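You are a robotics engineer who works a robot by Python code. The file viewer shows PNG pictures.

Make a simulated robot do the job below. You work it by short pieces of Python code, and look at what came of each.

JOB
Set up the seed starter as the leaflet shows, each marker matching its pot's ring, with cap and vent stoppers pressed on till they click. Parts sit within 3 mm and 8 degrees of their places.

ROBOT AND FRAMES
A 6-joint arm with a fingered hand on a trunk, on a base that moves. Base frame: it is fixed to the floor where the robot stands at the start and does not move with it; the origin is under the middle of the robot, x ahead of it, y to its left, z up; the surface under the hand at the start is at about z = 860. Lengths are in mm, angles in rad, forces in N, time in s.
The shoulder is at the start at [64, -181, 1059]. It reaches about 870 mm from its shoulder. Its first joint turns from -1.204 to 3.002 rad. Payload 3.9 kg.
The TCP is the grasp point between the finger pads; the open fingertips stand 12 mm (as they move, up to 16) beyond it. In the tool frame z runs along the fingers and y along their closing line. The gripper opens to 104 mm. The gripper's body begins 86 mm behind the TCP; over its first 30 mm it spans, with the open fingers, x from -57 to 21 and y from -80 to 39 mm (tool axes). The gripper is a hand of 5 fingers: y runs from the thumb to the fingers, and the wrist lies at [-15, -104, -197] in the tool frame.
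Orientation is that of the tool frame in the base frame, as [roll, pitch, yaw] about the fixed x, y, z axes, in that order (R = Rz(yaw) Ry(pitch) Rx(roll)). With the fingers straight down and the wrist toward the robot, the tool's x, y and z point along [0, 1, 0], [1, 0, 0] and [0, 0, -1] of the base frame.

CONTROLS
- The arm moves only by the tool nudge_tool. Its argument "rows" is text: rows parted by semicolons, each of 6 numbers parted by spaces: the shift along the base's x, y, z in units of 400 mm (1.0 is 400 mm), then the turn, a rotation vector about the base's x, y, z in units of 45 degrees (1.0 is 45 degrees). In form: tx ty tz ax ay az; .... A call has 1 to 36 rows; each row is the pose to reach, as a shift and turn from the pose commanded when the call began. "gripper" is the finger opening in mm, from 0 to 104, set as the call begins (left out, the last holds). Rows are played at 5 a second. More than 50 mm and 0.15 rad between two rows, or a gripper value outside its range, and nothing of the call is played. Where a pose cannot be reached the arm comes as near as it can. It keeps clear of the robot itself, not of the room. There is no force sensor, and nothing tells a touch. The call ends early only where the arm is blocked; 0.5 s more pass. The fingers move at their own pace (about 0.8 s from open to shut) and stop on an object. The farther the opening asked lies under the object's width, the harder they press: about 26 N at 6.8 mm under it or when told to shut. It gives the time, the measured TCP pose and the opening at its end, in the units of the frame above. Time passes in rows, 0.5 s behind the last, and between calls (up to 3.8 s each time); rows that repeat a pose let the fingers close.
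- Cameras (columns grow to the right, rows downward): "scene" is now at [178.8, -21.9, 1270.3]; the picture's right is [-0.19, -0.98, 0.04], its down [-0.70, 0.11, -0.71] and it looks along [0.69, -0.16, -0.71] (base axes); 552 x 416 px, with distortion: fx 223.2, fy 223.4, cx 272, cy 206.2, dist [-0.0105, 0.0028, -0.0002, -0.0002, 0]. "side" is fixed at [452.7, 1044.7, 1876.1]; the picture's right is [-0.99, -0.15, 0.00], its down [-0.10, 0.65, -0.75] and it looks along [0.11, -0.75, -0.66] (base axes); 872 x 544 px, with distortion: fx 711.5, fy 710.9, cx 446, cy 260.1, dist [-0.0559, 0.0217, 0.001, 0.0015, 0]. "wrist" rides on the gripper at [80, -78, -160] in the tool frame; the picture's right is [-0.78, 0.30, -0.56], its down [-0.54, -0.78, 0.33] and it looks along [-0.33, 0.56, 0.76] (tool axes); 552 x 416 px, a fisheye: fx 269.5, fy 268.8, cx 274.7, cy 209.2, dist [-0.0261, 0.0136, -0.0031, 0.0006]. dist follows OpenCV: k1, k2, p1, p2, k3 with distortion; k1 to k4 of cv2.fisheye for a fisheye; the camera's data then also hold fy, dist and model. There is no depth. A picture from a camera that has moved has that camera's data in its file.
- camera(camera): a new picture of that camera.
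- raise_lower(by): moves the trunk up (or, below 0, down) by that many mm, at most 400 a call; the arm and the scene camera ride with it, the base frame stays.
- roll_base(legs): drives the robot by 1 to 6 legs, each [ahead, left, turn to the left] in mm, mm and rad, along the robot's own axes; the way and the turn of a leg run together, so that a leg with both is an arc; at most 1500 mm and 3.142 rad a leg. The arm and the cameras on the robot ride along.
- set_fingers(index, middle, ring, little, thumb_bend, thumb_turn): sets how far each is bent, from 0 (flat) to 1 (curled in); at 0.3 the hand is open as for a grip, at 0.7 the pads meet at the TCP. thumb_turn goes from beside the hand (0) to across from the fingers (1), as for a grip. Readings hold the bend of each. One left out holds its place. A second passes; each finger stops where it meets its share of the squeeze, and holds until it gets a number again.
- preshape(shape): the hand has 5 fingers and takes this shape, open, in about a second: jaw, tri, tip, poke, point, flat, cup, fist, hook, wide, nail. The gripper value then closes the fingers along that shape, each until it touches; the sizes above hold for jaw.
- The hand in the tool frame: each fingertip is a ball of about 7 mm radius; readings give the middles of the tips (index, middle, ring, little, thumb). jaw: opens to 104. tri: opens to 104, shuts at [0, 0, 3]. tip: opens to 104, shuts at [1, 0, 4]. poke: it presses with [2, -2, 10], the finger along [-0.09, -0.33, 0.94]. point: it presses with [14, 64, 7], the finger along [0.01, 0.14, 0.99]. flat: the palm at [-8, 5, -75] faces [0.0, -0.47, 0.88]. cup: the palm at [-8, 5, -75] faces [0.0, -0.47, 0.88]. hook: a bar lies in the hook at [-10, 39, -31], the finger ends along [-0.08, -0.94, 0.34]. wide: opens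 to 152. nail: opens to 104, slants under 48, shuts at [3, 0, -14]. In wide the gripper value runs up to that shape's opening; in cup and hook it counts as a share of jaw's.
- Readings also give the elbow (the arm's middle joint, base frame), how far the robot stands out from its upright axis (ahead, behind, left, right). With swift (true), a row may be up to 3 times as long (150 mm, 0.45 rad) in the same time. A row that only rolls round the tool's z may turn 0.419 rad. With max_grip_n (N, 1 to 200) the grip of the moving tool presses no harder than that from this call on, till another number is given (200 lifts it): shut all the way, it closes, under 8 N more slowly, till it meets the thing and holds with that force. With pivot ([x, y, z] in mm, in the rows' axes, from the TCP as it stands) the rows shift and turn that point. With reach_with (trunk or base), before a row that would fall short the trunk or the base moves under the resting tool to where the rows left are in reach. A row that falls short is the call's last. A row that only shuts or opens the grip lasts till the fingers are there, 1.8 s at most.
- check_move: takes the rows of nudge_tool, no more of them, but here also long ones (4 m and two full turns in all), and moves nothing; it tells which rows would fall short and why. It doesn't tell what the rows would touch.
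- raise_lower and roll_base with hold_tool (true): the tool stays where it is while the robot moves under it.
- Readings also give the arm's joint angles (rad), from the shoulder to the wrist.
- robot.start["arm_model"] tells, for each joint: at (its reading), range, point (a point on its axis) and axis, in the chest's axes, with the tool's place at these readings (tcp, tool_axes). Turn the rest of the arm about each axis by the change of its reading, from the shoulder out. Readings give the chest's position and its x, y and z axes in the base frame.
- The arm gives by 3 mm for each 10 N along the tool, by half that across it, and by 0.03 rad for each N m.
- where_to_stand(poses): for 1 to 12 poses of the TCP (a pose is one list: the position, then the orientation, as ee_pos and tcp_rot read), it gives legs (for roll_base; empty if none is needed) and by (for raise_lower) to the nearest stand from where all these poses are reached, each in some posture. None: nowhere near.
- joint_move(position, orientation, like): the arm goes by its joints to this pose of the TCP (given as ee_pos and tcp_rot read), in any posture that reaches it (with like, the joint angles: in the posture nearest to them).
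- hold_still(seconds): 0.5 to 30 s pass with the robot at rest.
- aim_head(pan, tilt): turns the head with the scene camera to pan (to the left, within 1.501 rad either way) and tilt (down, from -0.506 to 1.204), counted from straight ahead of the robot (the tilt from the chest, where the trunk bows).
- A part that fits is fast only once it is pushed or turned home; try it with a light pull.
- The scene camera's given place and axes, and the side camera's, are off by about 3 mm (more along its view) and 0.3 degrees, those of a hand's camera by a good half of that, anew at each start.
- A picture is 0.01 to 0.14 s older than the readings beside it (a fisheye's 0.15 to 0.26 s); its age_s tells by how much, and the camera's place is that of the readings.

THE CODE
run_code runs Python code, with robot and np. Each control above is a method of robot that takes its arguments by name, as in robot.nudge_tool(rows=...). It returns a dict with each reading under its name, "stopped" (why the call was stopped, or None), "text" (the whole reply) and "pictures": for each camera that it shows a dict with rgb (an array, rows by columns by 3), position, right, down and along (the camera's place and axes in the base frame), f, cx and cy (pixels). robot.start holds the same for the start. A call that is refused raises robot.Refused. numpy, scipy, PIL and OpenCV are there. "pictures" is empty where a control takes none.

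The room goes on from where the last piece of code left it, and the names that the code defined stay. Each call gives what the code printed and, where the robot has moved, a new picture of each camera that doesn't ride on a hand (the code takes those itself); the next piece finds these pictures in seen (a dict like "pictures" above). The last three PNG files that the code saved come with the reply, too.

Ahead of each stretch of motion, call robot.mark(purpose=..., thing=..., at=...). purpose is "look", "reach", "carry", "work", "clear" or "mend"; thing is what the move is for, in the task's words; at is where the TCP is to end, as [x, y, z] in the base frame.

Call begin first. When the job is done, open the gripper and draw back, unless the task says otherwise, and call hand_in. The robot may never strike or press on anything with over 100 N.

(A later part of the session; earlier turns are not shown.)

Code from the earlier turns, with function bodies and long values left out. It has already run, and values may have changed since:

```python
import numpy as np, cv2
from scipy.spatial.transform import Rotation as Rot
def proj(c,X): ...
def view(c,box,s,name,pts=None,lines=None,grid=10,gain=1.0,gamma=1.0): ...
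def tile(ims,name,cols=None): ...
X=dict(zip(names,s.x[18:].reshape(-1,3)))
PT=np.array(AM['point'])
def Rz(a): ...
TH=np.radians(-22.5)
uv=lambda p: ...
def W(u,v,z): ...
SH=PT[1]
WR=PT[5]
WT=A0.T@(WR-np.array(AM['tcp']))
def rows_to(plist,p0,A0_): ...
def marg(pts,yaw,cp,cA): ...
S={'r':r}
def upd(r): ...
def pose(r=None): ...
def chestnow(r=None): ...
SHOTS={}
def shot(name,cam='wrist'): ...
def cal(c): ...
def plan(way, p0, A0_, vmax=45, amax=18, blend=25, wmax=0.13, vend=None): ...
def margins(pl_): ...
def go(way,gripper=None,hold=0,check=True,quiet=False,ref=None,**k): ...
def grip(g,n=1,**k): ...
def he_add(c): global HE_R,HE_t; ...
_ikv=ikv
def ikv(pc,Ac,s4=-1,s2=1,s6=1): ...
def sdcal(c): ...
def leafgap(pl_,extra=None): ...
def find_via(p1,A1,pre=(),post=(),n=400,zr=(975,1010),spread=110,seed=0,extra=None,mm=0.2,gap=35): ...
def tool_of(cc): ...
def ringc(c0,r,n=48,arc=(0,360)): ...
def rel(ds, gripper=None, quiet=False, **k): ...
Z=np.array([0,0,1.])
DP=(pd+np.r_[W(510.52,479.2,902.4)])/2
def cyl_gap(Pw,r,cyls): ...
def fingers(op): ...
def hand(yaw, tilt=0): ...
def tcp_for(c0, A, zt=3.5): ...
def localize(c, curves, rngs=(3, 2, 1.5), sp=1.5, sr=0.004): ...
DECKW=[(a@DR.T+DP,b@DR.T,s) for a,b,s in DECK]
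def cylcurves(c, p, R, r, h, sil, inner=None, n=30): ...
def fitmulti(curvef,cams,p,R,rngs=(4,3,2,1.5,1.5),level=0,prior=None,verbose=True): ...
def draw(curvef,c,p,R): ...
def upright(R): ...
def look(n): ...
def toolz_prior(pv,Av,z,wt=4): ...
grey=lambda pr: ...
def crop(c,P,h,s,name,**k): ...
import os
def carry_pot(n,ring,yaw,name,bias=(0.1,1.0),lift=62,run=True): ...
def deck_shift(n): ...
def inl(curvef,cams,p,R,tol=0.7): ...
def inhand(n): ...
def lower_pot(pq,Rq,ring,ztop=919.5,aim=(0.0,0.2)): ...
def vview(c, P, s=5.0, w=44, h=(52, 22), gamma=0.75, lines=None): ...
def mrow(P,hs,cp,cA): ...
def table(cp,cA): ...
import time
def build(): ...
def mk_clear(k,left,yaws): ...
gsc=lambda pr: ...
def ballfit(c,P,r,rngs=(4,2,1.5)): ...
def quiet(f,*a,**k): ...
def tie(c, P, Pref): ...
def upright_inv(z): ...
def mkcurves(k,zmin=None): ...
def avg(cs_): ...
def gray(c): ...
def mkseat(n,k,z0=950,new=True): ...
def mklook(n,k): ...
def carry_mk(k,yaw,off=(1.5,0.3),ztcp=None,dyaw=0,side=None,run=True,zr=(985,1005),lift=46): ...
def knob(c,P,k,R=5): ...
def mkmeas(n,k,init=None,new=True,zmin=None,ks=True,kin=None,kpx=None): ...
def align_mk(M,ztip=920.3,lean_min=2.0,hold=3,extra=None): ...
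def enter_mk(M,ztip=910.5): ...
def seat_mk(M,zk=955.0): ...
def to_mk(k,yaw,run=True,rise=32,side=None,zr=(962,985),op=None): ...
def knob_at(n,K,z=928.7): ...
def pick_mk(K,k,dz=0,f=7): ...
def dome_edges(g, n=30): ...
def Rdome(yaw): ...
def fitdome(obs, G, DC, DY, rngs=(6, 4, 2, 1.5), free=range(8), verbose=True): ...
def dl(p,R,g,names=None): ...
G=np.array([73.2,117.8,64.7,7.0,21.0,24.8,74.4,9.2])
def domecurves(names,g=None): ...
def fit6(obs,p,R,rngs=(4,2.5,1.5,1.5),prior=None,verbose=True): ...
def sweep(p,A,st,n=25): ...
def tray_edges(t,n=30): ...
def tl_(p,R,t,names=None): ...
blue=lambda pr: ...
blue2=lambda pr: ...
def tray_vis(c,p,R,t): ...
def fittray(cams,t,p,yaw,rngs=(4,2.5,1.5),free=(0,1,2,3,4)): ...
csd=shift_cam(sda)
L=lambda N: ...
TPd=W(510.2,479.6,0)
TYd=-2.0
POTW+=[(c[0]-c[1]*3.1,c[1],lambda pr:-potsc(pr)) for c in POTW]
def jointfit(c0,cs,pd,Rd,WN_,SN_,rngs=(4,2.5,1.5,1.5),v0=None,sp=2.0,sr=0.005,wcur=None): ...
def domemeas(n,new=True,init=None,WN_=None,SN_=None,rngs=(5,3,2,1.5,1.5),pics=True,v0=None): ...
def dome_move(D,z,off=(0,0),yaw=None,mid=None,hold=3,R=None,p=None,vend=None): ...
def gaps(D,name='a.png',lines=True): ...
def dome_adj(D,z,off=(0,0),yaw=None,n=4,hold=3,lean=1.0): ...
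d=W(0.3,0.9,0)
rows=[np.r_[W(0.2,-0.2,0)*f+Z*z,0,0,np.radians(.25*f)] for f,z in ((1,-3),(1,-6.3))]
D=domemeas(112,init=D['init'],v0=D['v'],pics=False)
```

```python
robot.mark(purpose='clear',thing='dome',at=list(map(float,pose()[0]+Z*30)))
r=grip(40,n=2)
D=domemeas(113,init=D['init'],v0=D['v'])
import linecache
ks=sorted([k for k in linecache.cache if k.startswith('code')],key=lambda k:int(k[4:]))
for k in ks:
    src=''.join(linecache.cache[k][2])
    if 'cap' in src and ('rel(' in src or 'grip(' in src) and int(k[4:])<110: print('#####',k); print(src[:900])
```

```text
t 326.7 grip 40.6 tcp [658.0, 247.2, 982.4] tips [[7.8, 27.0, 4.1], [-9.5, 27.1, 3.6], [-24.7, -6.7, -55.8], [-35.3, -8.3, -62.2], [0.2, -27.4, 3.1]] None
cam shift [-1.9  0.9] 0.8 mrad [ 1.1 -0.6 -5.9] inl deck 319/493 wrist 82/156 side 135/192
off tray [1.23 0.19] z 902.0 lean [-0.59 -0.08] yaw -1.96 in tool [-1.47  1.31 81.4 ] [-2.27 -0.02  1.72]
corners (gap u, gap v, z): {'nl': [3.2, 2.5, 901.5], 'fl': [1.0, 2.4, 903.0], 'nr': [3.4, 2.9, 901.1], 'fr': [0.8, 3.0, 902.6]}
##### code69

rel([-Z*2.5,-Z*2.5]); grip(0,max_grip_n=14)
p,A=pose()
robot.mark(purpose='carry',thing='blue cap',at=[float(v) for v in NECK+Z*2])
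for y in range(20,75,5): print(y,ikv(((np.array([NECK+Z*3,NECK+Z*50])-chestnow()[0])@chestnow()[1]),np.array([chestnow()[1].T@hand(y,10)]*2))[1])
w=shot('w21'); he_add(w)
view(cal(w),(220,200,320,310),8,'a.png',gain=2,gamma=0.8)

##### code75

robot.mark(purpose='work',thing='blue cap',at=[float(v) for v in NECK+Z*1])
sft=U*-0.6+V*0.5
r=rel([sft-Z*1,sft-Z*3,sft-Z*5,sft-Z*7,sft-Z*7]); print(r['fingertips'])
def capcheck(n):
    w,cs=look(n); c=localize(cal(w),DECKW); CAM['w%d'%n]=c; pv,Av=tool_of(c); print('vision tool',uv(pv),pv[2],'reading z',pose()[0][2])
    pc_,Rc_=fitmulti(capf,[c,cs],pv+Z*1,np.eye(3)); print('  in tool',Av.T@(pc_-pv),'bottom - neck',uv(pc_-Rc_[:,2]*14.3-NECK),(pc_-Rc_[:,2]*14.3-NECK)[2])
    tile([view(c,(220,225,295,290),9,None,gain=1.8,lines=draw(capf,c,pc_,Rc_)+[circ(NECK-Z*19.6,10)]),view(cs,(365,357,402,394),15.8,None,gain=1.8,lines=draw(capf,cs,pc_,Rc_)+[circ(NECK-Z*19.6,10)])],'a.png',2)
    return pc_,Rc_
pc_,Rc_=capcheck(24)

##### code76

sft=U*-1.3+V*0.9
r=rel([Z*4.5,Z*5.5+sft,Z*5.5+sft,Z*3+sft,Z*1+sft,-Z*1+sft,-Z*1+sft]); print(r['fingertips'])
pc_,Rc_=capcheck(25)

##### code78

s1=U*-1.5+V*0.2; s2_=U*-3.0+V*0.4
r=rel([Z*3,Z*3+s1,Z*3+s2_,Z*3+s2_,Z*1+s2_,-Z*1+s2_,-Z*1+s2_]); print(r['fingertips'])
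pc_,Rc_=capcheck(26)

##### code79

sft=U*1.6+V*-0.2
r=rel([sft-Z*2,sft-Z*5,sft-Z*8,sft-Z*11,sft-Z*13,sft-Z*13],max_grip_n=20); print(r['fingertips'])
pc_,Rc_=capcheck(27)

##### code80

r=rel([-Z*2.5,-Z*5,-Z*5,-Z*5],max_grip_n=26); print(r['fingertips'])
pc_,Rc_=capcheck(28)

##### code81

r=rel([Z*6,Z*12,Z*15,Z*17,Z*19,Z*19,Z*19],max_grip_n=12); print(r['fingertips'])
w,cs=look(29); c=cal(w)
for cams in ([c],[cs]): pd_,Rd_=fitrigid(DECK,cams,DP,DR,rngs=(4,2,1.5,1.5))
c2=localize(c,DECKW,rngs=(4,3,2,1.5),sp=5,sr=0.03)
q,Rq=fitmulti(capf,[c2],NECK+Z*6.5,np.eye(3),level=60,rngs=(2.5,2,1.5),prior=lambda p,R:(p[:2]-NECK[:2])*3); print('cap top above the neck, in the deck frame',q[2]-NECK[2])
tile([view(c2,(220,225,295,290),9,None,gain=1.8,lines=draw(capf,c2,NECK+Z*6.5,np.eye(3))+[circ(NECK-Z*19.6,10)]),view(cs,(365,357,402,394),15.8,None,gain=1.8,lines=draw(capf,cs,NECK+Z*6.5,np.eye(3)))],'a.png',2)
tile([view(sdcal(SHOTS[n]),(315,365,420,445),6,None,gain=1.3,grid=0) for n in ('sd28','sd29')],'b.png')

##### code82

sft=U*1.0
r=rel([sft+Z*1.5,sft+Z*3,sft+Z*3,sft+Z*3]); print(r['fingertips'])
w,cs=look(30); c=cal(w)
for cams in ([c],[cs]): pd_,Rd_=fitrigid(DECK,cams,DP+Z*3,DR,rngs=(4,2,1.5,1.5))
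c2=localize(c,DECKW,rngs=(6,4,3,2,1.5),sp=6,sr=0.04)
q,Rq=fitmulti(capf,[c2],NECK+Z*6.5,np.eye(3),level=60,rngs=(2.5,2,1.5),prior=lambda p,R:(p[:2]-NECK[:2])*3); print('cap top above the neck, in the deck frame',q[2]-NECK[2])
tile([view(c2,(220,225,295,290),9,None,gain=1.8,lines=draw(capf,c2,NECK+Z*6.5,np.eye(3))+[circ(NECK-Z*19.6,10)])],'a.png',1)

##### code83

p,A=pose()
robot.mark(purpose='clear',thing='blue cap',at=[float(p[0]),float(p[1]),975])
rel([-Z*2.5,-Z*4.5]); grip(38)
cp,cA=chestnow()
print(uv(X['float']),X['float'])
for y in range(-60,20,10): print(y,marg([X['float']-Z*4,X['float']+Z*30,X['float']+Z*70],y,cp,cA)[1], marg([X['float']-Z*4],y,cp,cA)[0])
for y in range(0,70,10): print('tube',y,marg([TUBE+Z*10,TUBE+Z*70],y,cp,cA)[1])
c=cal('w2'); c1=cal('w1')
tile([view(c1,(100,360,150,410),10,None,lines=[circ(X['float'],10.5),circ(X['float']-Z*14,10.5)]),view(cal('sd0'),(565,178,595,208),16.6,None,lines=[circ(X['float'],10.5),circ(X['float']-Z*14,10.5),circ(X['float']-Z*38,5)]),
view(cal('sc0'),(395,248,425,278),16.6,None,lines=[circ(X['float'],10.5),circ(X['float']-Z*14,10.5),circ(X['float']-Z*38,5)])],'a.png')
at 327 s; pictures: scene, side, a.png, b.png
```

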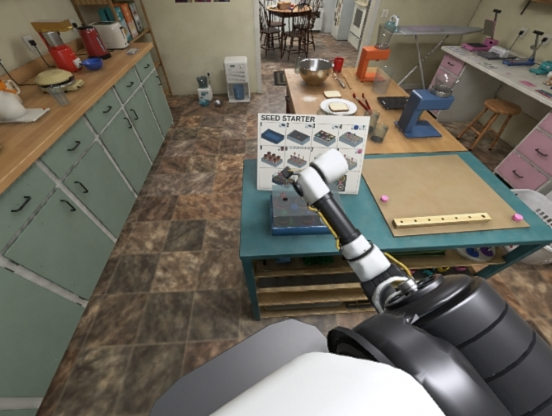

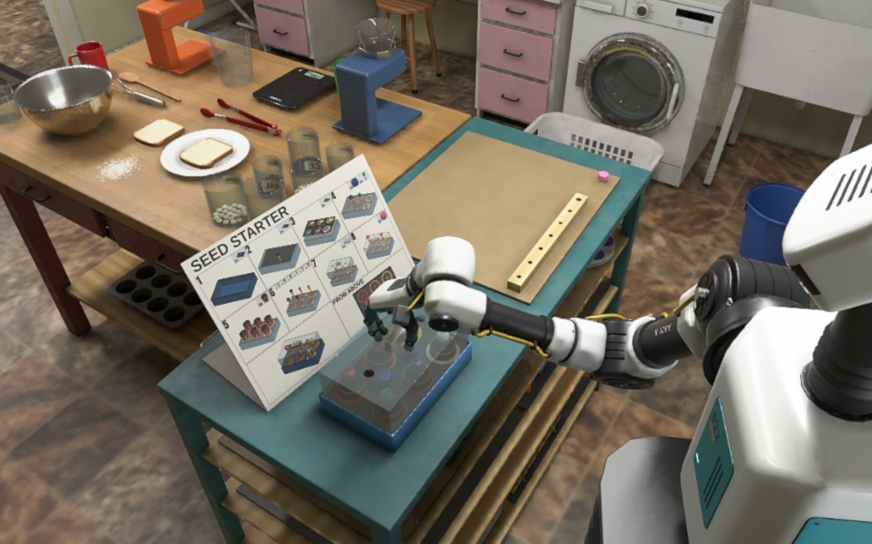

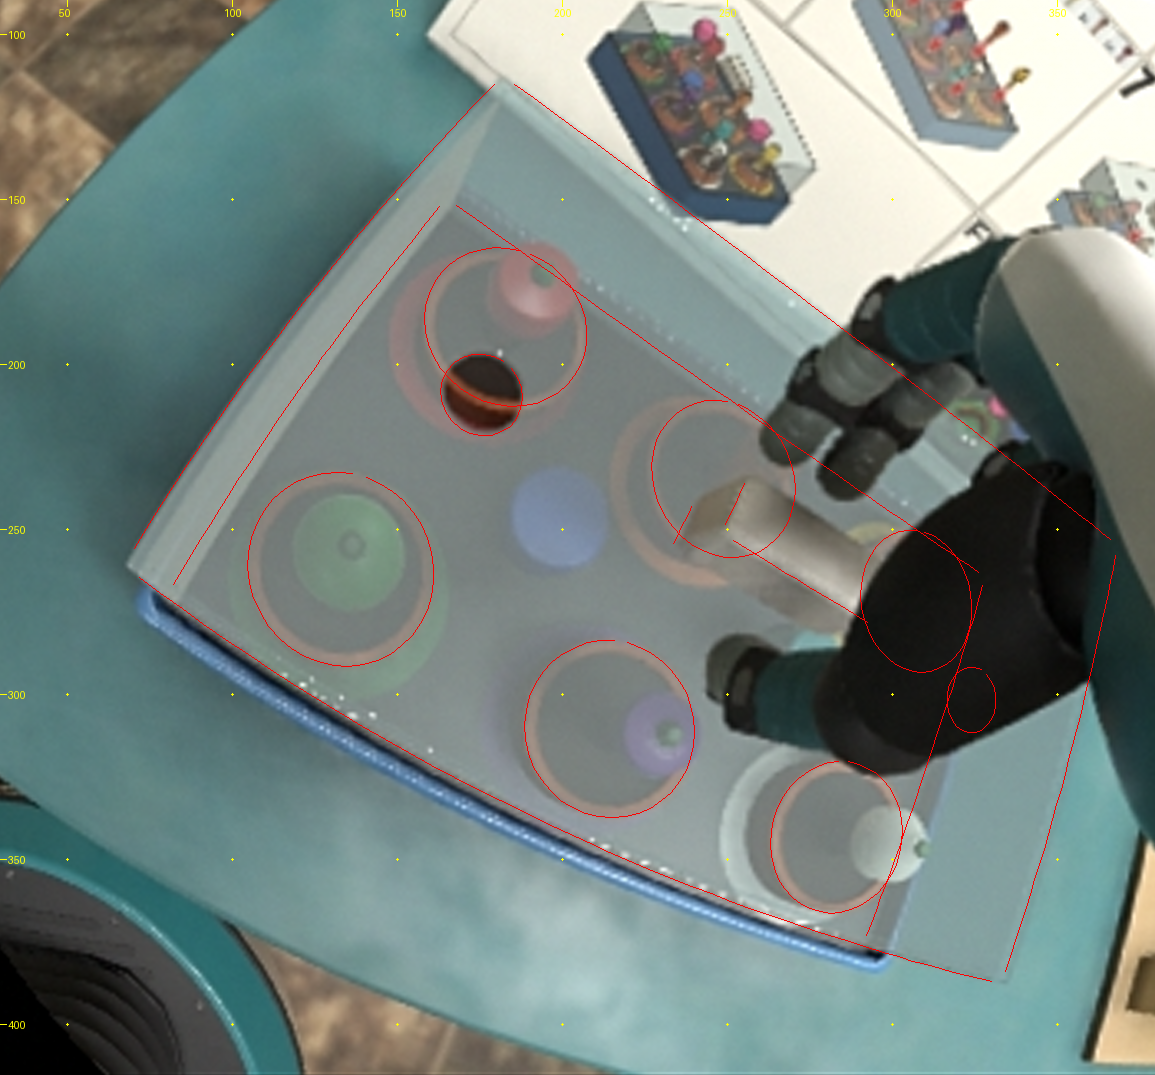

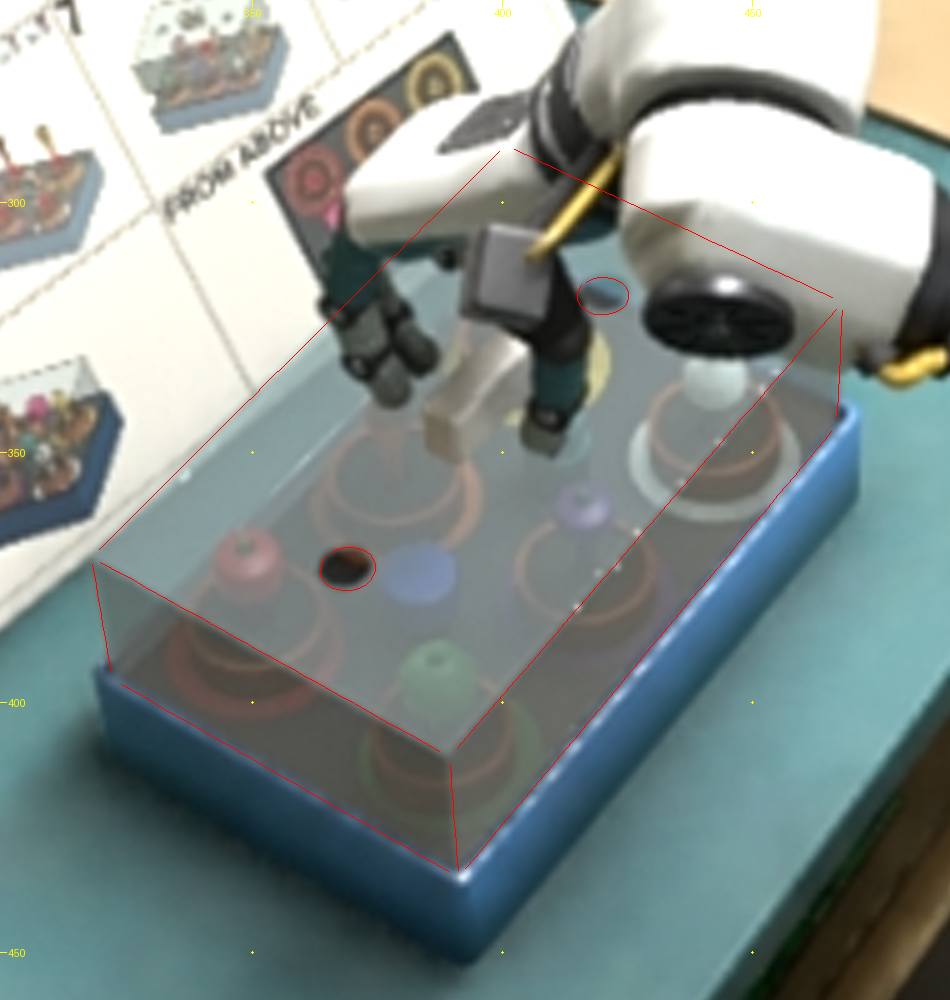

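```python
DOP=np.r_[D['p'][:2],901.6]; DOR=Rdome(-1.96); VENT={'L':DOP+DOR@[0,G[6],G[2]],'R':DOP+DOR@[0,-G[6],G[2]]}; print({k:(uv(v),v[2]) for k,v in VENT.items()})
res=[]
for k in ('pinkA','pinkB'):
  for n in SHOTS:
    if not n.startswith('w'): continue
    c=cal(n); P=X[k]; d=P-c['position']
    if np.dot(d,c['along'])<=0: continue
    u_=proj(c,np.array([P]))[0]
    if np.hypot(u_[0]-276,u_[1]-208)<280 and 15<u_[1]<400 and np.linalg.norm(d)<420 and not (u_[0]>290 and u_[1]<330): res.append((round(np.degrees(np.arcsin(-d[2]/np.linalg.norm(d)))),n,k,round(np.linalg.norm(d))))
print(sorted(res)[:16])
sel=sorted(res)[:8]
tile([vview(cal(n),X[k],s=7,w=44,h=(28,16)) for e,n,k,d in sel],'a.png',cols=4)
```

```text
{'L': (array([513.97, 554.14]), np.float64(966.3000000000001)), 'R': (array([508.88, 405.43]), np.float64(966.3000000000001))}
[(34, 'w81', 'pinkB', 394), (35, 'w11', 'pinkA', 279), (41, 'w85', 'pinkA', 333), (41, 'w94', 'pinkA', 334), (42, 'w81', 'pinkA', 325), (45, 'w10', 'pinkA', 320), (45, 'w12', 'pinkA', 326), (46, 'w13', 'pinkA', 363), (46, 'w59', 'pinkA', 329), (52, 'w69', 'pinkB', 271), (61, 'w53', 'pinkA', 211), (61, 'w54', 'pinkA', 211), (61, 'w55', 'pinkA', 211), (64, 'w52', 'pinkA', 231), (65, 'w42', 'pinkA', 202), (67, 'w4', 'pinkA', 276)]
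at 327 s; pictures: a.png
```

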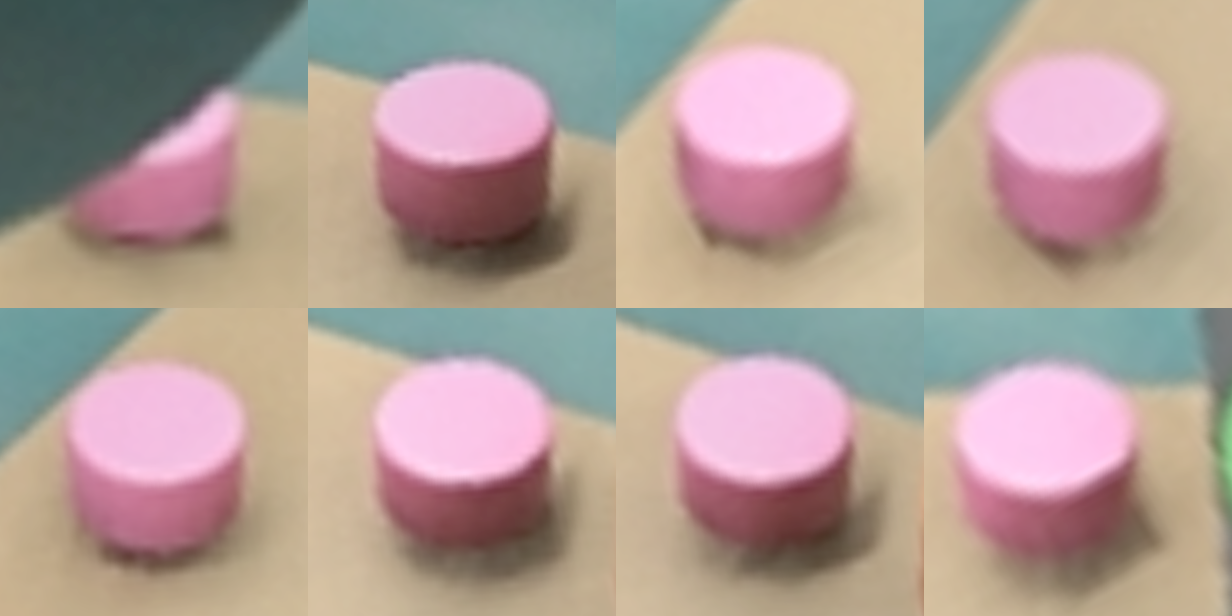

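```python
cp,cA=chestnow(); y5=list(range(-50,71,10)); print(y5)
print('pinkA',[round(float(marg([X['pinkA']+Z*h for h in (-2,25,60)],y,cp,cA)[1].min()),2) for y in y5])
print('ventL',[round(float(marg([VENT['L']+Z*h for h in (0,12,45)],y,cp,cA)[1].min()),2) for y in y5])
p0,A0_=pose(); A1=hand(0); p1=np.r_[X['pinkA'][:2],908]
way=find_via(p1+Z*25,A1,pre=[(p0+Z*26,A0_),(p0+Z*24+W(0,-140,0),A0_)],post=[(p1,A1)],zr=(965,990),spread=60,n=500)
pl_=plan(way,p0,A0_); print(np.round(margins(pl_),2)); print(np.round([np.r_[uv(p),p[2]] for p,A in pl_]).T)
```

```text
[-50, -40, -30, -20, -10, 0, 10, 20, 30, 40, 50, 60, 70]
pinkA [0.6, 0.5, 0.42, 0.38, 0.39, 0.41, 0.24, -1.0, -1.0, -1.0, -1.0, -1.0, -1.0]
ventL [-0.11, -0.06, -0.01, 0.05, 0.13, 0.21, 0.31, 0.4, 0.47, 0.52, 0.53, 0.5, 0.43]
via [532.   266.69] 978 yaw 0 min margin -1.0 leaf gap 61
[ 0.42  0.42  0.29  0.01 -1.   -1.   -1.   -1.    0.12  0.45  0.53  0.49]
[[ 513.  513.  513.  513.  514.  522.  531.  541.  551.  560.  563.  564.]
 [ 479.  466.  426.  386.  345.  308.  271.  234.  197.  161.  148.  147.]
 [ 993. 1007. 1008. 1007. 1005.  994.  980.  966.  952.  937.  919.  908.]]
at 327 s; pictures: none, as the robot has not moved
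```

```python
def dome_gap(pl_,extra=None,op=40,stoppers=()):
    F=fingers(op) if extra is None else np.r_[fingers(op),extra]
    Pd=[(a[0]+(b[0]-a[0])*f,a[1]) for a,b in zip(pl_[:-1],pl_[1:]) for f in (.33,.67,1)]
    Pw=np.concatenate([F[:,:3]@A.T+p for p,A in Pd]); r=np.tile(F[:,3],len(Pd)); Q=(Pw-DOP)@DOR
    def box(h,z0,z1): d=np.c_[np.abs(Q[:,0])-h[0],np.abs(Q[:,1])-h[1],np.maximum(Q[:,2]-z1,z0-Q[:,2])]; return (np.linalg.norm(np.maximum(d,0),axis=1)+np.minimum(d.max(1),0)-r).min()
    g=[box((80,125),-40,65),box((7,21),60,90)]
    if stoppers: g.append(cyl_gap(Pw,r,[(VENT[k],13,966,981) for k in stoppers]).min())
    return min(g)
def find_via2(p1,A1,pre=(),post=(),n=1500,zr=(950,1030),spread=90,yspread=35,seed=0,extra=None,mm=0.2,gap=30,dg=None,nv=2,**pk):
    p0,A0_=pose(); rs=np.random.RandomState(seed); pa,Aa=(pre[-1] if pre else (p0,A0_)); yw=lambda A:np.degrees(np.arctan2(A[1,1],A[0,1])-TH); ya,yb=yw(Aa),yw(A1)
    def mk(x): return list(pre)+[(pa+(p1-pa)*f+np.r_[x[4*i:4*i+3]],hand(ya+(yb-ya)*f+x[4*i+3])) for i,f in enumerate(np.arange(1,nv+1)/(nv+1))]+[(p1,A1)]+list(post)
    def cost(x):
        way=mk(x); pl_=plan(way,p0,A0_,**pk); m=margins(pl_); c=len(pl_)*25+np.linalg.norm(np.diff([w[0] for w in way],axis=0),axis=1).sum()*.5+np.abs(x[3::4]).sum()*.5
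        c+=1500*np.maximum(0,min(mm,m[-1]-.02,m[0]-.02)-np.maximum(m,-.3)).sum()+20*max(0,gap-leafgap(pl_,extra))
        if dg is not None: c+=40*max(0,dg[0]-dg[1](pl_))
        return c
    sc=np.tile([spread,spread*.3,25,yspread],nv); sc[0::4]*=.7; sc[1::4]=spread*.7; best=(cost(np.zeros(4*nv)),np.zeros(4*nv))
    for i in range(n):
        x=rs.randn(4*nv)*sc*rs.rand() if i<n//3 else best[1]+rs.randn(4*nv)*sc*.25*rs.rand()**2*(rs.rand(4*nv)<.6)
        c=cost(x)
        if c<best[0]: best=(c,x)
    way=mk(best[1]); pl_=plan(way,p0,A0_,**pk); print('leaf gap',round(leafgap(pl_,extra)),'dome gap',None if dg is None else round(dg[1](pl_),1)); print(np.round(margins(pl_),2)); print(np.round([np.r_[uv(p),p[2],yw(A)] for p,A in pl_]).T); return way
t0=time.time(); A1=hand(-20)
way=find_via2(p1+Z*22,A1,pre=[(p0+Z*28,A0_)],post=[(p1,A1)],n=700,dg=(5,lambda pl_:dome_gap(pl_[1:]))); print(time.time()-t0)
```

```text
leaf gap 49 dome gap 6.3
[0.42 0.43 0.37 0.29 0.23 0.2  0.25 0.32 0.43 0.56 0.62]
[[ 513.  516.  525.  533.  542.  551.  560.  563.  564.  564.  564.]
 [ 479.  465.  423.  380.  337.  295.  252.  209.  167.  149.  147.]
 [ 994. 1006.  999.  990.  981.  971.  962.  950.  936.  919.  908.]
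 [  -1.   -1.   -4.   -6.   -9.  -11.  -13.  -16.  -19.  -20.  -20.]]
5.784672975540161
at 327 s; pictures: none, as the robot has not moved
```

```python
robot.mark(purpose='reach',thing='first vent stopper',at=list(map(float,X['pinkA']-Z*1)))
go(way,hold=3,max_grip_n=12)
pksc=lambda pr:pr[...,0]*.6+pr[...,2]*.6-pr[...,1]*1.2
stf=lambda c,p,R:cylcurves(c,p,R,SR,SH,pksc)
SR,SH=12.9,13.8
def stlook(n,k):
    w,sd=look(n); cw=cal(w); p,A=pose(); P0=np.r_[X[k][:2],888.0]
    q,Rq=fitmulti(stf,[cw],P0,np.eye(3),level=300,prior=lambda p,R:np.tile([(p[2]-888)*.5],20)); print('in tool',A.T@(q-p),'prior',uv(X[k]))
    tile([crop(cw,q-Z*6,45,7,'t.png',grid=20,gamma=.8,lines=draw(stf,cw,q,Rq)),crop(sd,DP+Z*30,90,3.5,'t.png',grid=50,gain=1.2)],'a.png',cols=2); os.remove('t.png'); return q
q=stlook(114,'pinkA')
```

```text
t 329.6 rows 14 tcp [575.9 -80.3 908. ] err [-1.22 -0.38  0.  ] rot err mrad [-1.02 -2.59 -3.03] grip 40.6 stopped None
uv [564.14 148.24] z 887.9 lean (u,v) deg [-0.02  0.02] inl 104 / 128
in tool [ 2.36  0.51 20.11] prior [563.77 147.02]
at 330 s; pictures: scene, side, a.png
```

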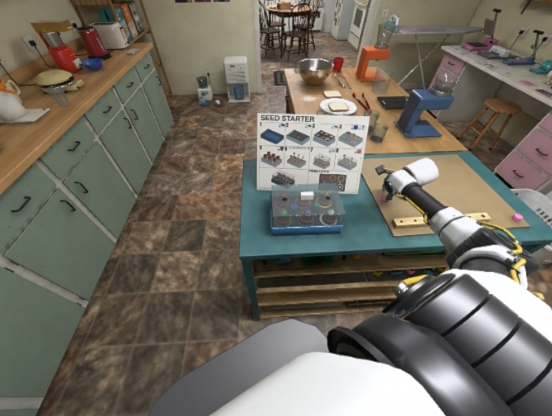

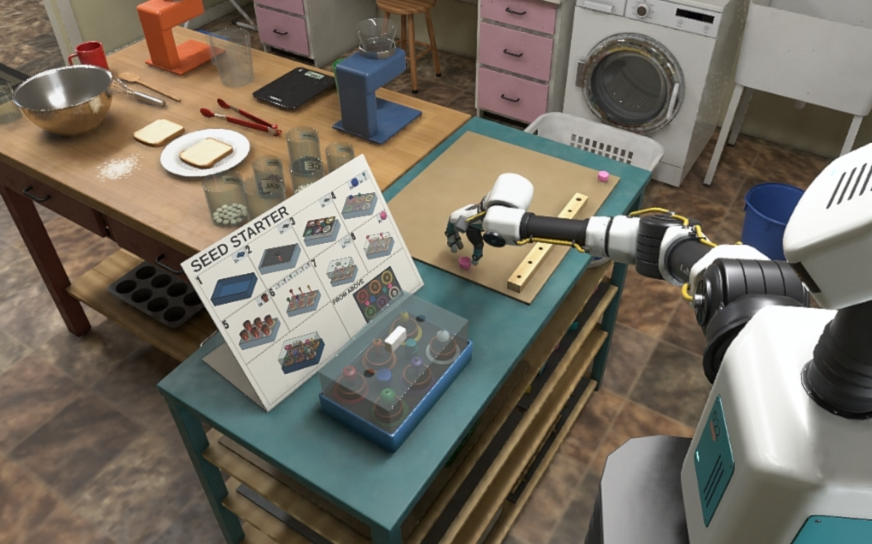

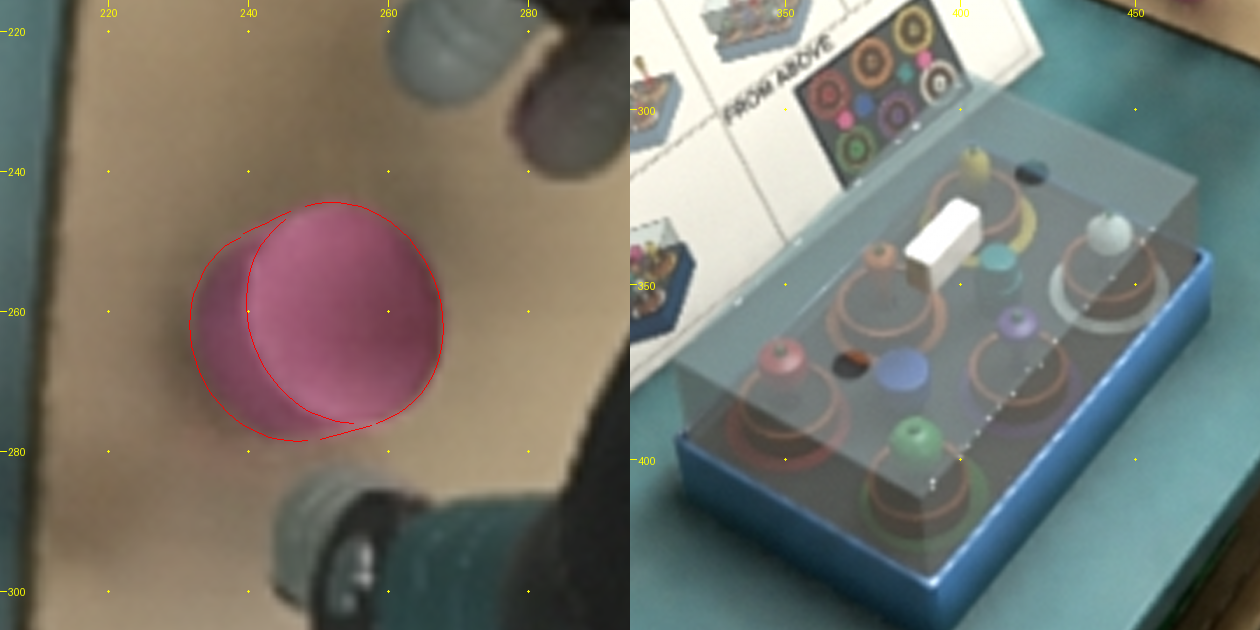

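```python
def pick_st(q,dz=5.3):
    p,A=pose(); tgt=tcp_for(np.r_[q[:2],888-dz],A); go([(tgt+Z*12,A),(tgt,A)],amax=10,blend=5); r=grip(10,max_grip_n=10,n=2); return r
def st_inhand(n):
    w=shot('w%d'%n); cw=cal(w); p,A=pose(); out=[]
    for o in ([0,0,-2],[2,1,0],[-2,0,-2],[0,2,-2]):
        q,Rq=fitmulti(stf,[cw],p+A@o,np.eye(3),prior=toolz_prior(p,A,-1.8,wt=2),level=100,rngs=(4,3,2),verbose=False)
        q,Rq=fitmulti(stf,[cw],q,Rq,prior=toolz_prior(p,A,-1.8,wt=2),rngs=(1.5,1.5),verbose=False); out.append((inl(stf,[cw],q,Rq),q,Rq))
    k,q,Rq=max(out,key=lambda o:o[0]); print('in hand',A.T@(q-p),'lean',np.degrees(uv(Rq[:,2])),[o[0] for o in out]); crop(cw,q-Z*5,40,7,'a.png',lines=draw(stf,cw,q,Rq),gamma=.8); return q,Rq
r=pick_st(q); q,Rq=st_inhand(115)
STX=np.array([[0,0,5,13.],[0,0,10,9.]])
p0,A0_=pose(); A1=hand(40); p1=VENT['L']+Z*27.5+W(1.0,-0.5,0)
way=find_via2(p1+Z*16,A1,pre=[(p0+Z*35,A0_)],post=[(p1,A1)],n=1500,nv=3,extra=STX,dg=(9,lambda pl_:dome_gap(pl_[:-1],STX,22)))
```

```text
t 331.4 rows 3 tcp [577.7 -79.7 887.6] err [-0.23 -0.35  1.4 ] rot err mrad [0. 0. 0.] grip 40.6 stopped None
t 333.0 grip 19.1 tcp [579.3, -79.4, 885.9] tips [[9.3, 15.0, 4.1], [-9.2, 17.3, 4.2], [-25.1, -7.3, -62.3], [-37.2, -7.8, -67.8], [0.3, -17.3, 3.2]] None
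in hand [-1.62  1.32  0.12] lean [-3.73  3.76] [84, 84, 84, 84]
leaf gap 52 dome gap 10.0
[0.58 0.64 0.66 0.58 0.45 0.33 0.27 0.29 0.35 0.48 0.55 0.51 0.51 0.51]
[[ 566.  565.  563.  561.  553.  546.  539.  533.  528.  523.  520.  517.  515.  515.]
 [ 148.  153.  172.  196.  233.  273.  313.  355.  396.  439.  483.  527.  549.  554.]
 [ 898.  921.  933.  946.  964.  984. 1001. 1016. 1032. 1032. 1023. 1015. 1003.  994.]
 [ -20.  -18.  -11.   -4.    2.    8.   14.   19.   23.   28.   33.   37.   40.   40.]]
at 333 s; pictures: scene, side, a.png
```

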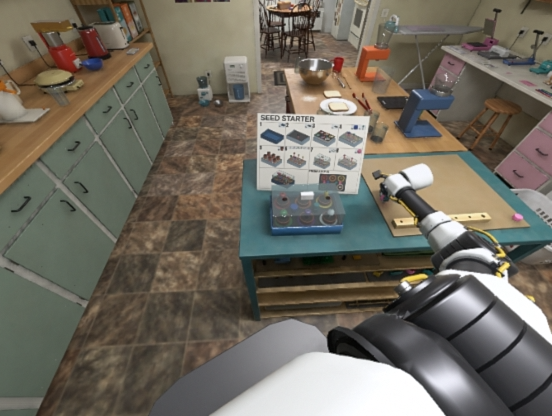

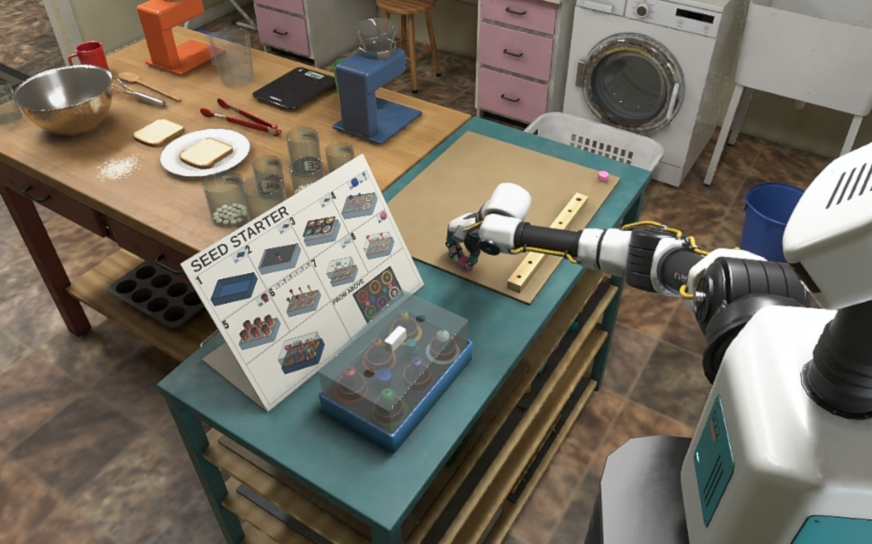

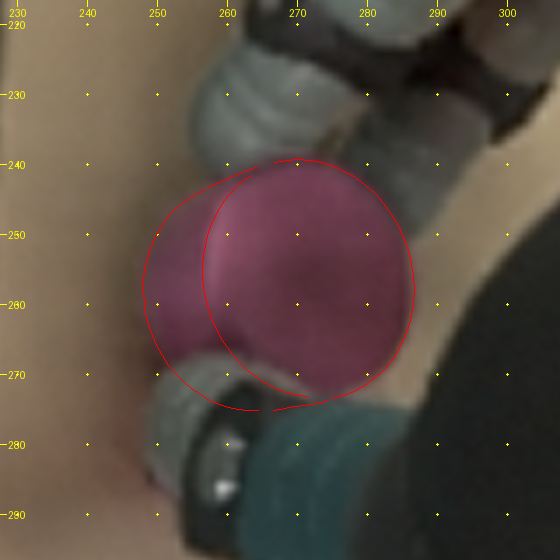

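```python
robot.mark(purpose='carry',thing='first vent stopper to the left vent',at=list(map(float,VENT['L']+Z*13)))
go(way,hold=3)
def domeW(names): return [(c[0]@DOR.T+DOP,c[1]@DOR.T,None) for c in domecurves(names)]
def stmeas(n,side,init=None,new=True,vent=True):
    if new: w=shot('w%d'%n); he_add(w); SHOTS['sd%d'%n]=avg([shot('tmp','side') for i in range(3)])
    w=SHOTS['w%d'%n]; cs=sdcal(SHOTS['sd%d'%n]); cs['position']=csd['position']
    cw=localize(cal(w),DECKW+POTW+domeW(['tl','tr','tf','vl','vr']),rngs=(4,2.5,1.5),sp=2,sr=.005); pv,Av=tool_of(cw); V0=VENT[side]
    out=[]
    for o in ([[0,0,-1],[2,1,0],[-2,0,-2],[0,2,-2]] if init is None else [init[0]]):
        q,Rq=fitmulti(stf,[cw,cs],pv+Av@o,np.eye(3) if init is None else Av@init[1],rngs=(3,2,1.5,1.5),verbose=False); out.append((inl(stf,[cw,cs],q,Rq),q,Rq))
    k,q,Rq=max(out,key=lambda o:o[0]); B=q-Rq[:,2]*(SH+4.3)
    print('plug end off vent',uv(B-V0),'height over dome',round(B[2]-V0[2],1),'top off',uv(q-V0),'top z',round(q[2],1),'lean',np.degrees(uv(Rq[:,2])),'in tool',Av.T@(q-pv),'inl',[o[0] for o in out],'tool z',round(pv[2],1),pose()[0][2])
    L=lambda c:draw(stf,c,q,Rq)+[ringc(V0-Z*.5,9.1,40)[0]]
    tile([crop(cw,V0+Z*12,36,9,'t.png',grid=20,gamma=.8,lines=L(cw)),crop(cs,V0+Z*12,18,18,'t.png',grid=10,gamma=.8,lines=L(cs))],'a.png',cols=2); os.remove('t.png')
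    return dict(q=q,R=Rq,B=B,pv=pv,Av=Av,cw=cw,cs=cs,init=(Av.T@(q-pv),Av.T@Rq),V=V0)
T_=stmeas(116,'L')
```

```text
CHECK: would fall short: row 6, 7, 8, 9, 10, 11 (row 6: the arm can't take that pose from this posture; short by 44.0 mm and 0.105 rad; another posture of the arm reaches the last pose; with reach_with the robot looks for a place from which the rows are in reach)
fingertips at the last pose, as now bent (base frame): [[699.0, 327.0, 990.0], [707.0, 311.0, 990.0], [688.0, 288.0, 1056.0], [691.0, 277.0, 1062.0], [671.0, 309.0, 991.0]] [0.58 0.64 0.66 0.58 0.45 0.33 0.27 0.29 0.35 0.48 0.55 0.51 0.51 0.51 0.51 0.51 0.51]
Traceback (most recent call last):
  File "code205", line 2, in <module>
    go(way,hold=3)
    ~~^^^^^^^^^^^^
  File "code21", line 34, in go
    if 'fall short' in t and 'no row' not in t.lower(): print('CHECK:',t,margins(pl_)); raise RuntimeError('would fall short')
                                                                                        ^^^^^^^^^^^^^^^^^^^^^^^^^^^^^^^^^^^^^^
RuntimeError: would fall short
at 333 s; pictures: scene, side
```

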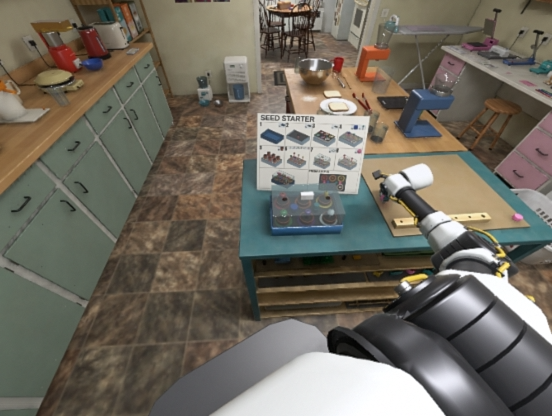

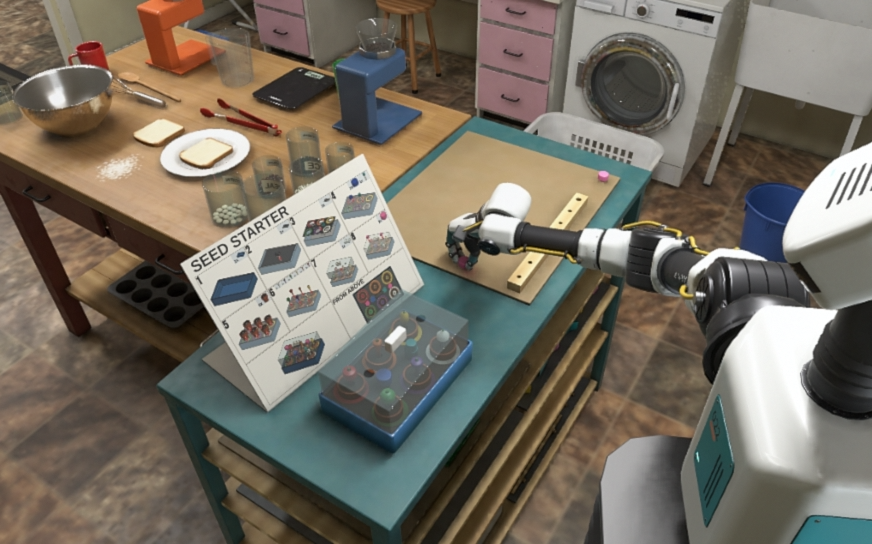

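```python
p,A=pose()[:2]; print(p,uv(p)); print(A)
```

```text
[579.3 -79.4 885.9] [565.59 148.33]
[[ 0.68  0.74  0.  ]
 [ 0.74 -0.68 -0.  ]
 [ 0.    0.   -1.  ]]
at 333 s; pictures: none, as the robot has not moved
```

```python
np.set_printoptions(linewidth=200,suppress=True,precision=2)
p0,A0=pose()
p1=VENT['L']+Z*27.5+W(1,-0.5,0)
print(uv(p1),p1)
def testway(way,**k):
    p0,A0=pose(); pl_=plan(way,p0,A0,**k); cp,cA=chestnow(); q,m=ikv((np.array([p for p,A in pl_])-cp)@cA,cA.T@np.array([A for p,A in pl_]),-1,1,1)
    yw=lambda A:np.degrees(np.arctan2(A[1,1],A[0,1])-TH)
    print(np.round(np.c_[[np.r_[uv(p),p[2],yw(A)] for p,A in pl_],q,m],2))
    t=robot.check_move(rows=rows_to(pl_,p0,A0))['text']; print(t[:600]); print('leaf',leafgap(pl_),'dome',dome_gap(pl_,STX,19)); return pl_
print(robot.start['arm_model'])
pl_=testway(way)
```

```text
[514.97 553.64] [687.64 314.43 993.8 ]
{'at': [1.09345, 1.85808, 0.0, 2.25514, 1.94116, -1.58197, 0.64979], 'range': [[-1.15192, 2.96706], [-0.40143, 2.56563], [0.0, 0.0], [0.03491, 2.51327], [-2.86234, 2.86234], [-2.00713, 2.00713], [-3.00197, 3.00197]], 'point': [[38.8, -107.6, 1.3], [38.8, -177.3, 1.6], [13.7, -272.5, 14.8], [-31.1, -494.4, 72.3], [21.7, -457.5, 150.7], [152.3, -381.2, 303.7], [193.8, -381.5, 267.6]], 'axis': [[-0.0008, -1.0, 0.0037], [-0.4588, -0.0029, -0.8885], [0.0, 0.0, 0.0], [-0.8519, 0.2857, 0.4389], [0.5151, 0.6081, 0.604], [0.3963, -0.7939, 0.4612], [0.7542, -0.005, -0.6566]], 'slides': [False, False, False, False, False, False, False], 'tcp': [295.4, -367.5, 132.3], 'tool_axes': [[0.0012, 1.0, -0.0062], [0.9783, 0.0002, 0.2072], [0.2072, -0.0063, -0.9783]]}
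[[ 565.59  148.36  898.4   -20.16    0.16    1.31   -0.      1.13    1.67   -0.83   -0.55    0.58]
 [ 565.14  153.23  920.64  -18.38    0.13    1.35   -0.      1.19    1.7    -0.82   -0.52    0.64]
 [ 563.4   172.19  933.49  -11.43    0.09    1.38   -0.      1.25    1.81   -0.84   -0.61    0.66]
 [ 560.56  195.61  945.63   -4.2     0.04    1.42   -0.      1.31    1.91   -0.85   -0.7     0.58]
 [ 553.4   232.94  964.18    2.23   -0.03    1.47   -0.      1.44    1.98   -0.8    -0.71    0.45]
 [ 545.6   272.52  983.64    8.49   -0.08    1.53   -0.      1.56    2.04   -0.77   -0.72    0.33]
 [ 539.13  313.37 1000.7    13.78   -0.07    1.55   -0.      1.67    2.04   -0.77   -0.69    0.27]
 [ 533.35  354.89 1016.49   18.55   -0.01    1.54   -0.      1.77    2.     -0.82   -0.63    0.29]
 [ 527.62  396.46 1031.77   23.31    0.09    1.51   -0.      1.85    1.95   -0.91   -0.57    0.35]
 [ 523.46  439.48 1031.96   27.98    0.19    1.42   -0.      1.92    1.89   -1.03   -0.53    0.48]
 [ 520.2   483.34 1023.45   32.6     0.27    1.33   -0.      1.96    1.84   -1.15   -0.5     0.55]
 [ 516.94  527.2  1014.93   37.22    0.34    1.23   -0.      2.      1.81   -1.26   -0.49    0.51]
 [ 515.31  549.15 1002.63   39.53    0.36    1.18   -0.      2.01    1.78   -1.31   -0.5     0.51]
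 [ 514.97  553.64  993.8    40.      0.35    1.16   -0.      2.      1.77   -1.32   -0.52    0.51]]
would fall short: row 6, 7, 8, 9, 10, 11 (row 6: the arm can't take that pose from this posture; short by 44.0 mm and 0.105 rad; another posture of the arm reaches the last pose; with reach_with the robot looks for a place from which the rows are in reach)
fingertips at the last pose, as now bent (base frame): [[699.0, 327.0, 990.0], [707.0, 311.0, 990.0], [688.0, 288.0, 1056.0], [691.0, 277.0, 1062.0], [671.0, 309.0, 991.0]]
leaf 51.622604411776486 dome 8.20000000000131
at 333 s; pictures: scene, side
```

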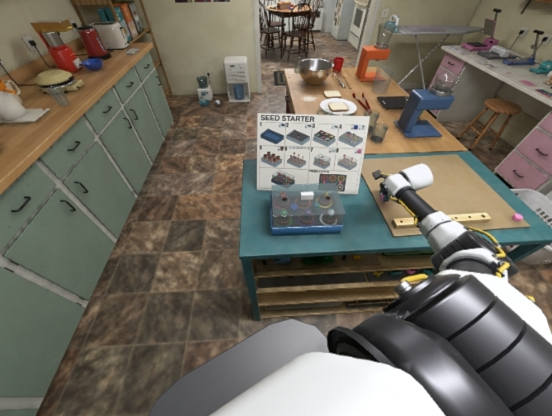

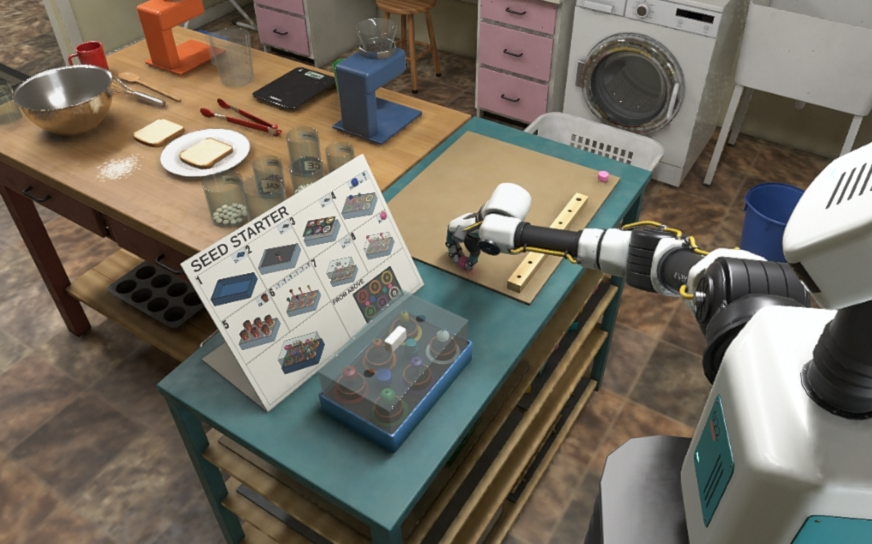

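```python
p0,A0=pose(); cp,cA=chestnow()
print(S['r']['joint angles'])
for s4 in (-1,1):
  for s2 in (-1,1):
    for s6 in (-1,1):
        q,m=_ikv(((p0-cp)@cA)[None],(cA.T@A0)[None],s4,s2,s6); print(s4,s2,s6,q,m)
for k in list(SHOTS)[-30:]:
    st=SHOTS[k]['state']; print(k,st['t'],uv(np.array(st['ee_pos'])),st['ee_pos'][2],st['joint angles'])
```

```text
[0.047, 0.997, 0.0, 1.108, 0.7, -0.778, 0.55]
-1 -1 -1 [[-1.54  2.14 -0.    1.1   1.68  0.65  0.65]] [-0.39]
-1 -1 1 [[-1.54  2.14 -0.    1.1  -1.46 -0.65 -2.5 ]] [-0.39]
-1 1 -1 [[ 0.17  1.29 -0.    1.1  -1.48  0.83  2.56]] [0.44]
-1 1 1 [[ 0.17  1.29 -0.    1.1   1.66 -0.83 -0.58]] [0.55]
1 -1 -1 [[ 3.57  2.2   0.   -0.42  1.77  0.82  1.8 ]] [-0.97]
1 -1 1 [[ 3.57  2.2   0.   -0.42 -1.37 -0.82 -1.34]] [-0.97]
1 1 -1 [[ 1.34  1.21  0.   -0.42 -1.91  1.05  1.33]] [-0.97]
1 1 1 [[ 1.34  1.21  0.   -0.42  1.23 -1.05 -1.81]] [-0.97]
w101 295.6 [549.98 396.12] 959.6 [0.468, 0.377, 0.0, 1.571, 0.611, -1.426, -0.361]
sd101 295.6 [549.98 396.12] 959.6 [0.468, 0.377, 0.0, 1.571, 0.611, -1.426, -0.361]
w102 304.7 [ 756.31 -226.41] 988.7 [0.75, 0.752, 0.0, 0.878, 0.602, -1.108, -0.112]
sd102 304.7 [ 756.31 -226.41] 988.7 [0.75, 0.752, 0.0, 0.878, 0.602, -1.108, -0.112]
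sc102 304.7 [ 756.31 -226.41] 988.7 [0.75, 0.752, 0.0, 0.878, 0.602, -1.108, -0.112]
w103 309.1 [ 754.35 -213.04] 950.8 [0.717, 0.707, 0.0, 0.836, 0.583, -1.028, -0.11]
sd103 309.1 [ 754.35 -213.04] 950.8 [0.717, 0.707, 0.0, 0.836, 0.583, -1.028, -0.11]
w104 312.7 [581.77 -20.09] 1061.5 [0.241, 0.59, 0.0, 2.14, 0.284, -1.768, 0.635]
sd104 312.7 [581.77 -20.09] 1061.5 [0.241, 0.59, 0.0, 2.14, 0.284, -1.768, 0.635]
w105 316.5 [492.53 483.06] 1061.8 [0.246, 0.585, 0.0, 2.138, 0.279, -1.775, 0.628]
sd105 316.5 [492.53 483.06] 1061.8 [0.246, 0.585, 0.0, 2.138, 0.279, -1.775, 0.628]
w106 318.6 [512.82 480.85] 1005.7 [0.206, 0.559, 0.0, 1.983, 0.286, -1.599, 0.578]
sd106 318.6 [512.82 480.85] 1005.7 [0.206, 0.559, 0.0, 1.983, 0.286, -1.599, 0.578]
w107 319.7 [512.75 479.2 ] 996.8 [0.185, 0.557, 0.0, 1.969, 0.279, -1.566, 0.578]
sd107 319.7 [512.75 479.2 ] 996.8 [0.185, 0.557, 0.0, 1.969, 0.279, -1.566, 0.578]
w108 320.2 [512.75 479.2 ] 996.9 [0.185, 0.557, 0.0, 1.969, 0.281, -1.566, 0.578]
sd108 320.2 [512.75 479.2 ] 996.9 [0.185, 0.557, 0.0, 1.969, 0.281, -1.566, 0.578]
w109 321.7 [513.59 480.3 ] 997.8 [0.199, 0.524, 0.0, 1.962, 0.227, -1.587, 0.586]
sd109 321.7 [513.59 480.3 ] 997.8 [0.199, 0.524, 0.0, 1.962, 0.227, -1.587, 0.586]
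w110 322.2 [513.68 480.34] 997.9 [0.199, 0.524, 0.0, 1.962, 0.227, -1.587, 0.586]
sd110 322.2 [513.68 480.34] 997.9 [0.199, 0.524, 0.0, 1.962, 0.227, -1.587, 0.586]
w111 323.9 [513.97 479.92] 990.1 [0.192, 0.518, 0.0, 1.95, 0.23, -1.567, 0.56]
sd111 323.9 [513.97 479.92] 990.1 [0.192, 0.518, 0.0, 1.95, 0.23, -1.567, 0.56]
w112 325.0 [513.26 480.06] 984.9 [0.18, 0.524, 0.0, 1.943, 0.237, -1.543, 0.557]
sd112 325.0 [513.26 480.06] 984.9 [0.18, 0.524, 0.0, 1.943, 0.237, -1.543, 0.557]
w113 326.7 [513.31 480.19] 982.4 [0.18, 0.52, 0.0, 1.939, 0.234, -1.543, 0.555]
sd113 326.7 [513.31 480.19] 982.4 [0.18, 0.52, 0.0, 1.939, 0.234, -1.543, 0.555]
w114 329.6 [562.79 146.2 ] 908.0 [-0.026, 1.07, 0.0, 1.185, 0.745, -0.791, 0.616]
sd114 329.6 [562.79 146.2 ] 908.0 [-0.026, 1.07, 0.0, 1.185, 0.745, -0.791, 0.616]
w115 333.0 [565.59 148.33] 885.9 [0.047, 0.997, 0.0, 1.108, 0.7, -0.778, 0.55]
at 333 s; pictures: none, as the robot has not moved
```

```python
STH=13.8
stf=lambda c,p,R:cylcurves(c,p,R,SR,STH,pksc)
am=robot.start['arm_model']
print('PT',PT,'WR',WR,'WT',WT)
_A=np.array(am['tool_axes']).T; u_,s_,vt_=np.linalg.svd(_A); A0=u_@vt_
SH=PT[1].copy()
print('WT check',A0.T@(WR-np.array(am['tcp'])))
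for k in ['w101','w103','w106','w113','w114','w115']:
    st=SHOTS[k]['state']; pp,AA=pose(st); cp,cA=chestnow(st)
    q,m=ikv(((pp-cp)@cA)[None],(cA.T@AA)[None],-1,1,1); print(k,q[0],m,np.array(st['joint angles']))
```

```text
PT [[  38.8 -107.6    1.3]
 [  38.8 -177.3    1.6]
 [  13.7 -272.5   14.8]
 [ -31.1 -494.4   72.3]
 [  21.7 -457.5  150.7]
 [ 152.3 -381.2  303.7]
 [ 193.8 -381.5  267.6]] WR [ 152.3 -381.2  303.7] WT [ -14.93 -104.48 -197.24]
WT check [ -14.93 -104.48 -197.24]
w101 [ 0.45  0.57 -0.    1.64  0.8  -1.46 -0.32] [0.54] [ 0.47  0.38  0.    1.57  0.61 -1.43 -0.36]
w103 [ 0.71  0.84 -0.    0.9   0.7  -1.13 -0.14] [0.35] [ 0.72  0.71  0.    0.84  0.58 -1.03 -0.11]
w106 [ 0.16  0.91 -0.    2.1   0.6  -1.59  0.78] [0.41] [ 0.21  0.56  0.    1.98  0.29 -1.6   0.58]
w113 [ 0.14  0.86 -0.    2.07  0.54 -1.57  0.75] [0.44] [ 0.18  0.52  0.    1.94  0.23 -1.54  0.56]
w114 [-0.02  1.2  -0.    1.22  0.87 -0.85  0.6 ] [0.6] [-0.03  1.07  0.    1.19  0.74 -0.79  0.62]
w115 [ 0.05  1.12 -0.    1.15  0.83 -0.85  0.53] [0.6] [ 0.05  1.    0.    1.11  0.7  -0.78  0.55]
at 333 s; pictures: none, as the robot has not moved
```

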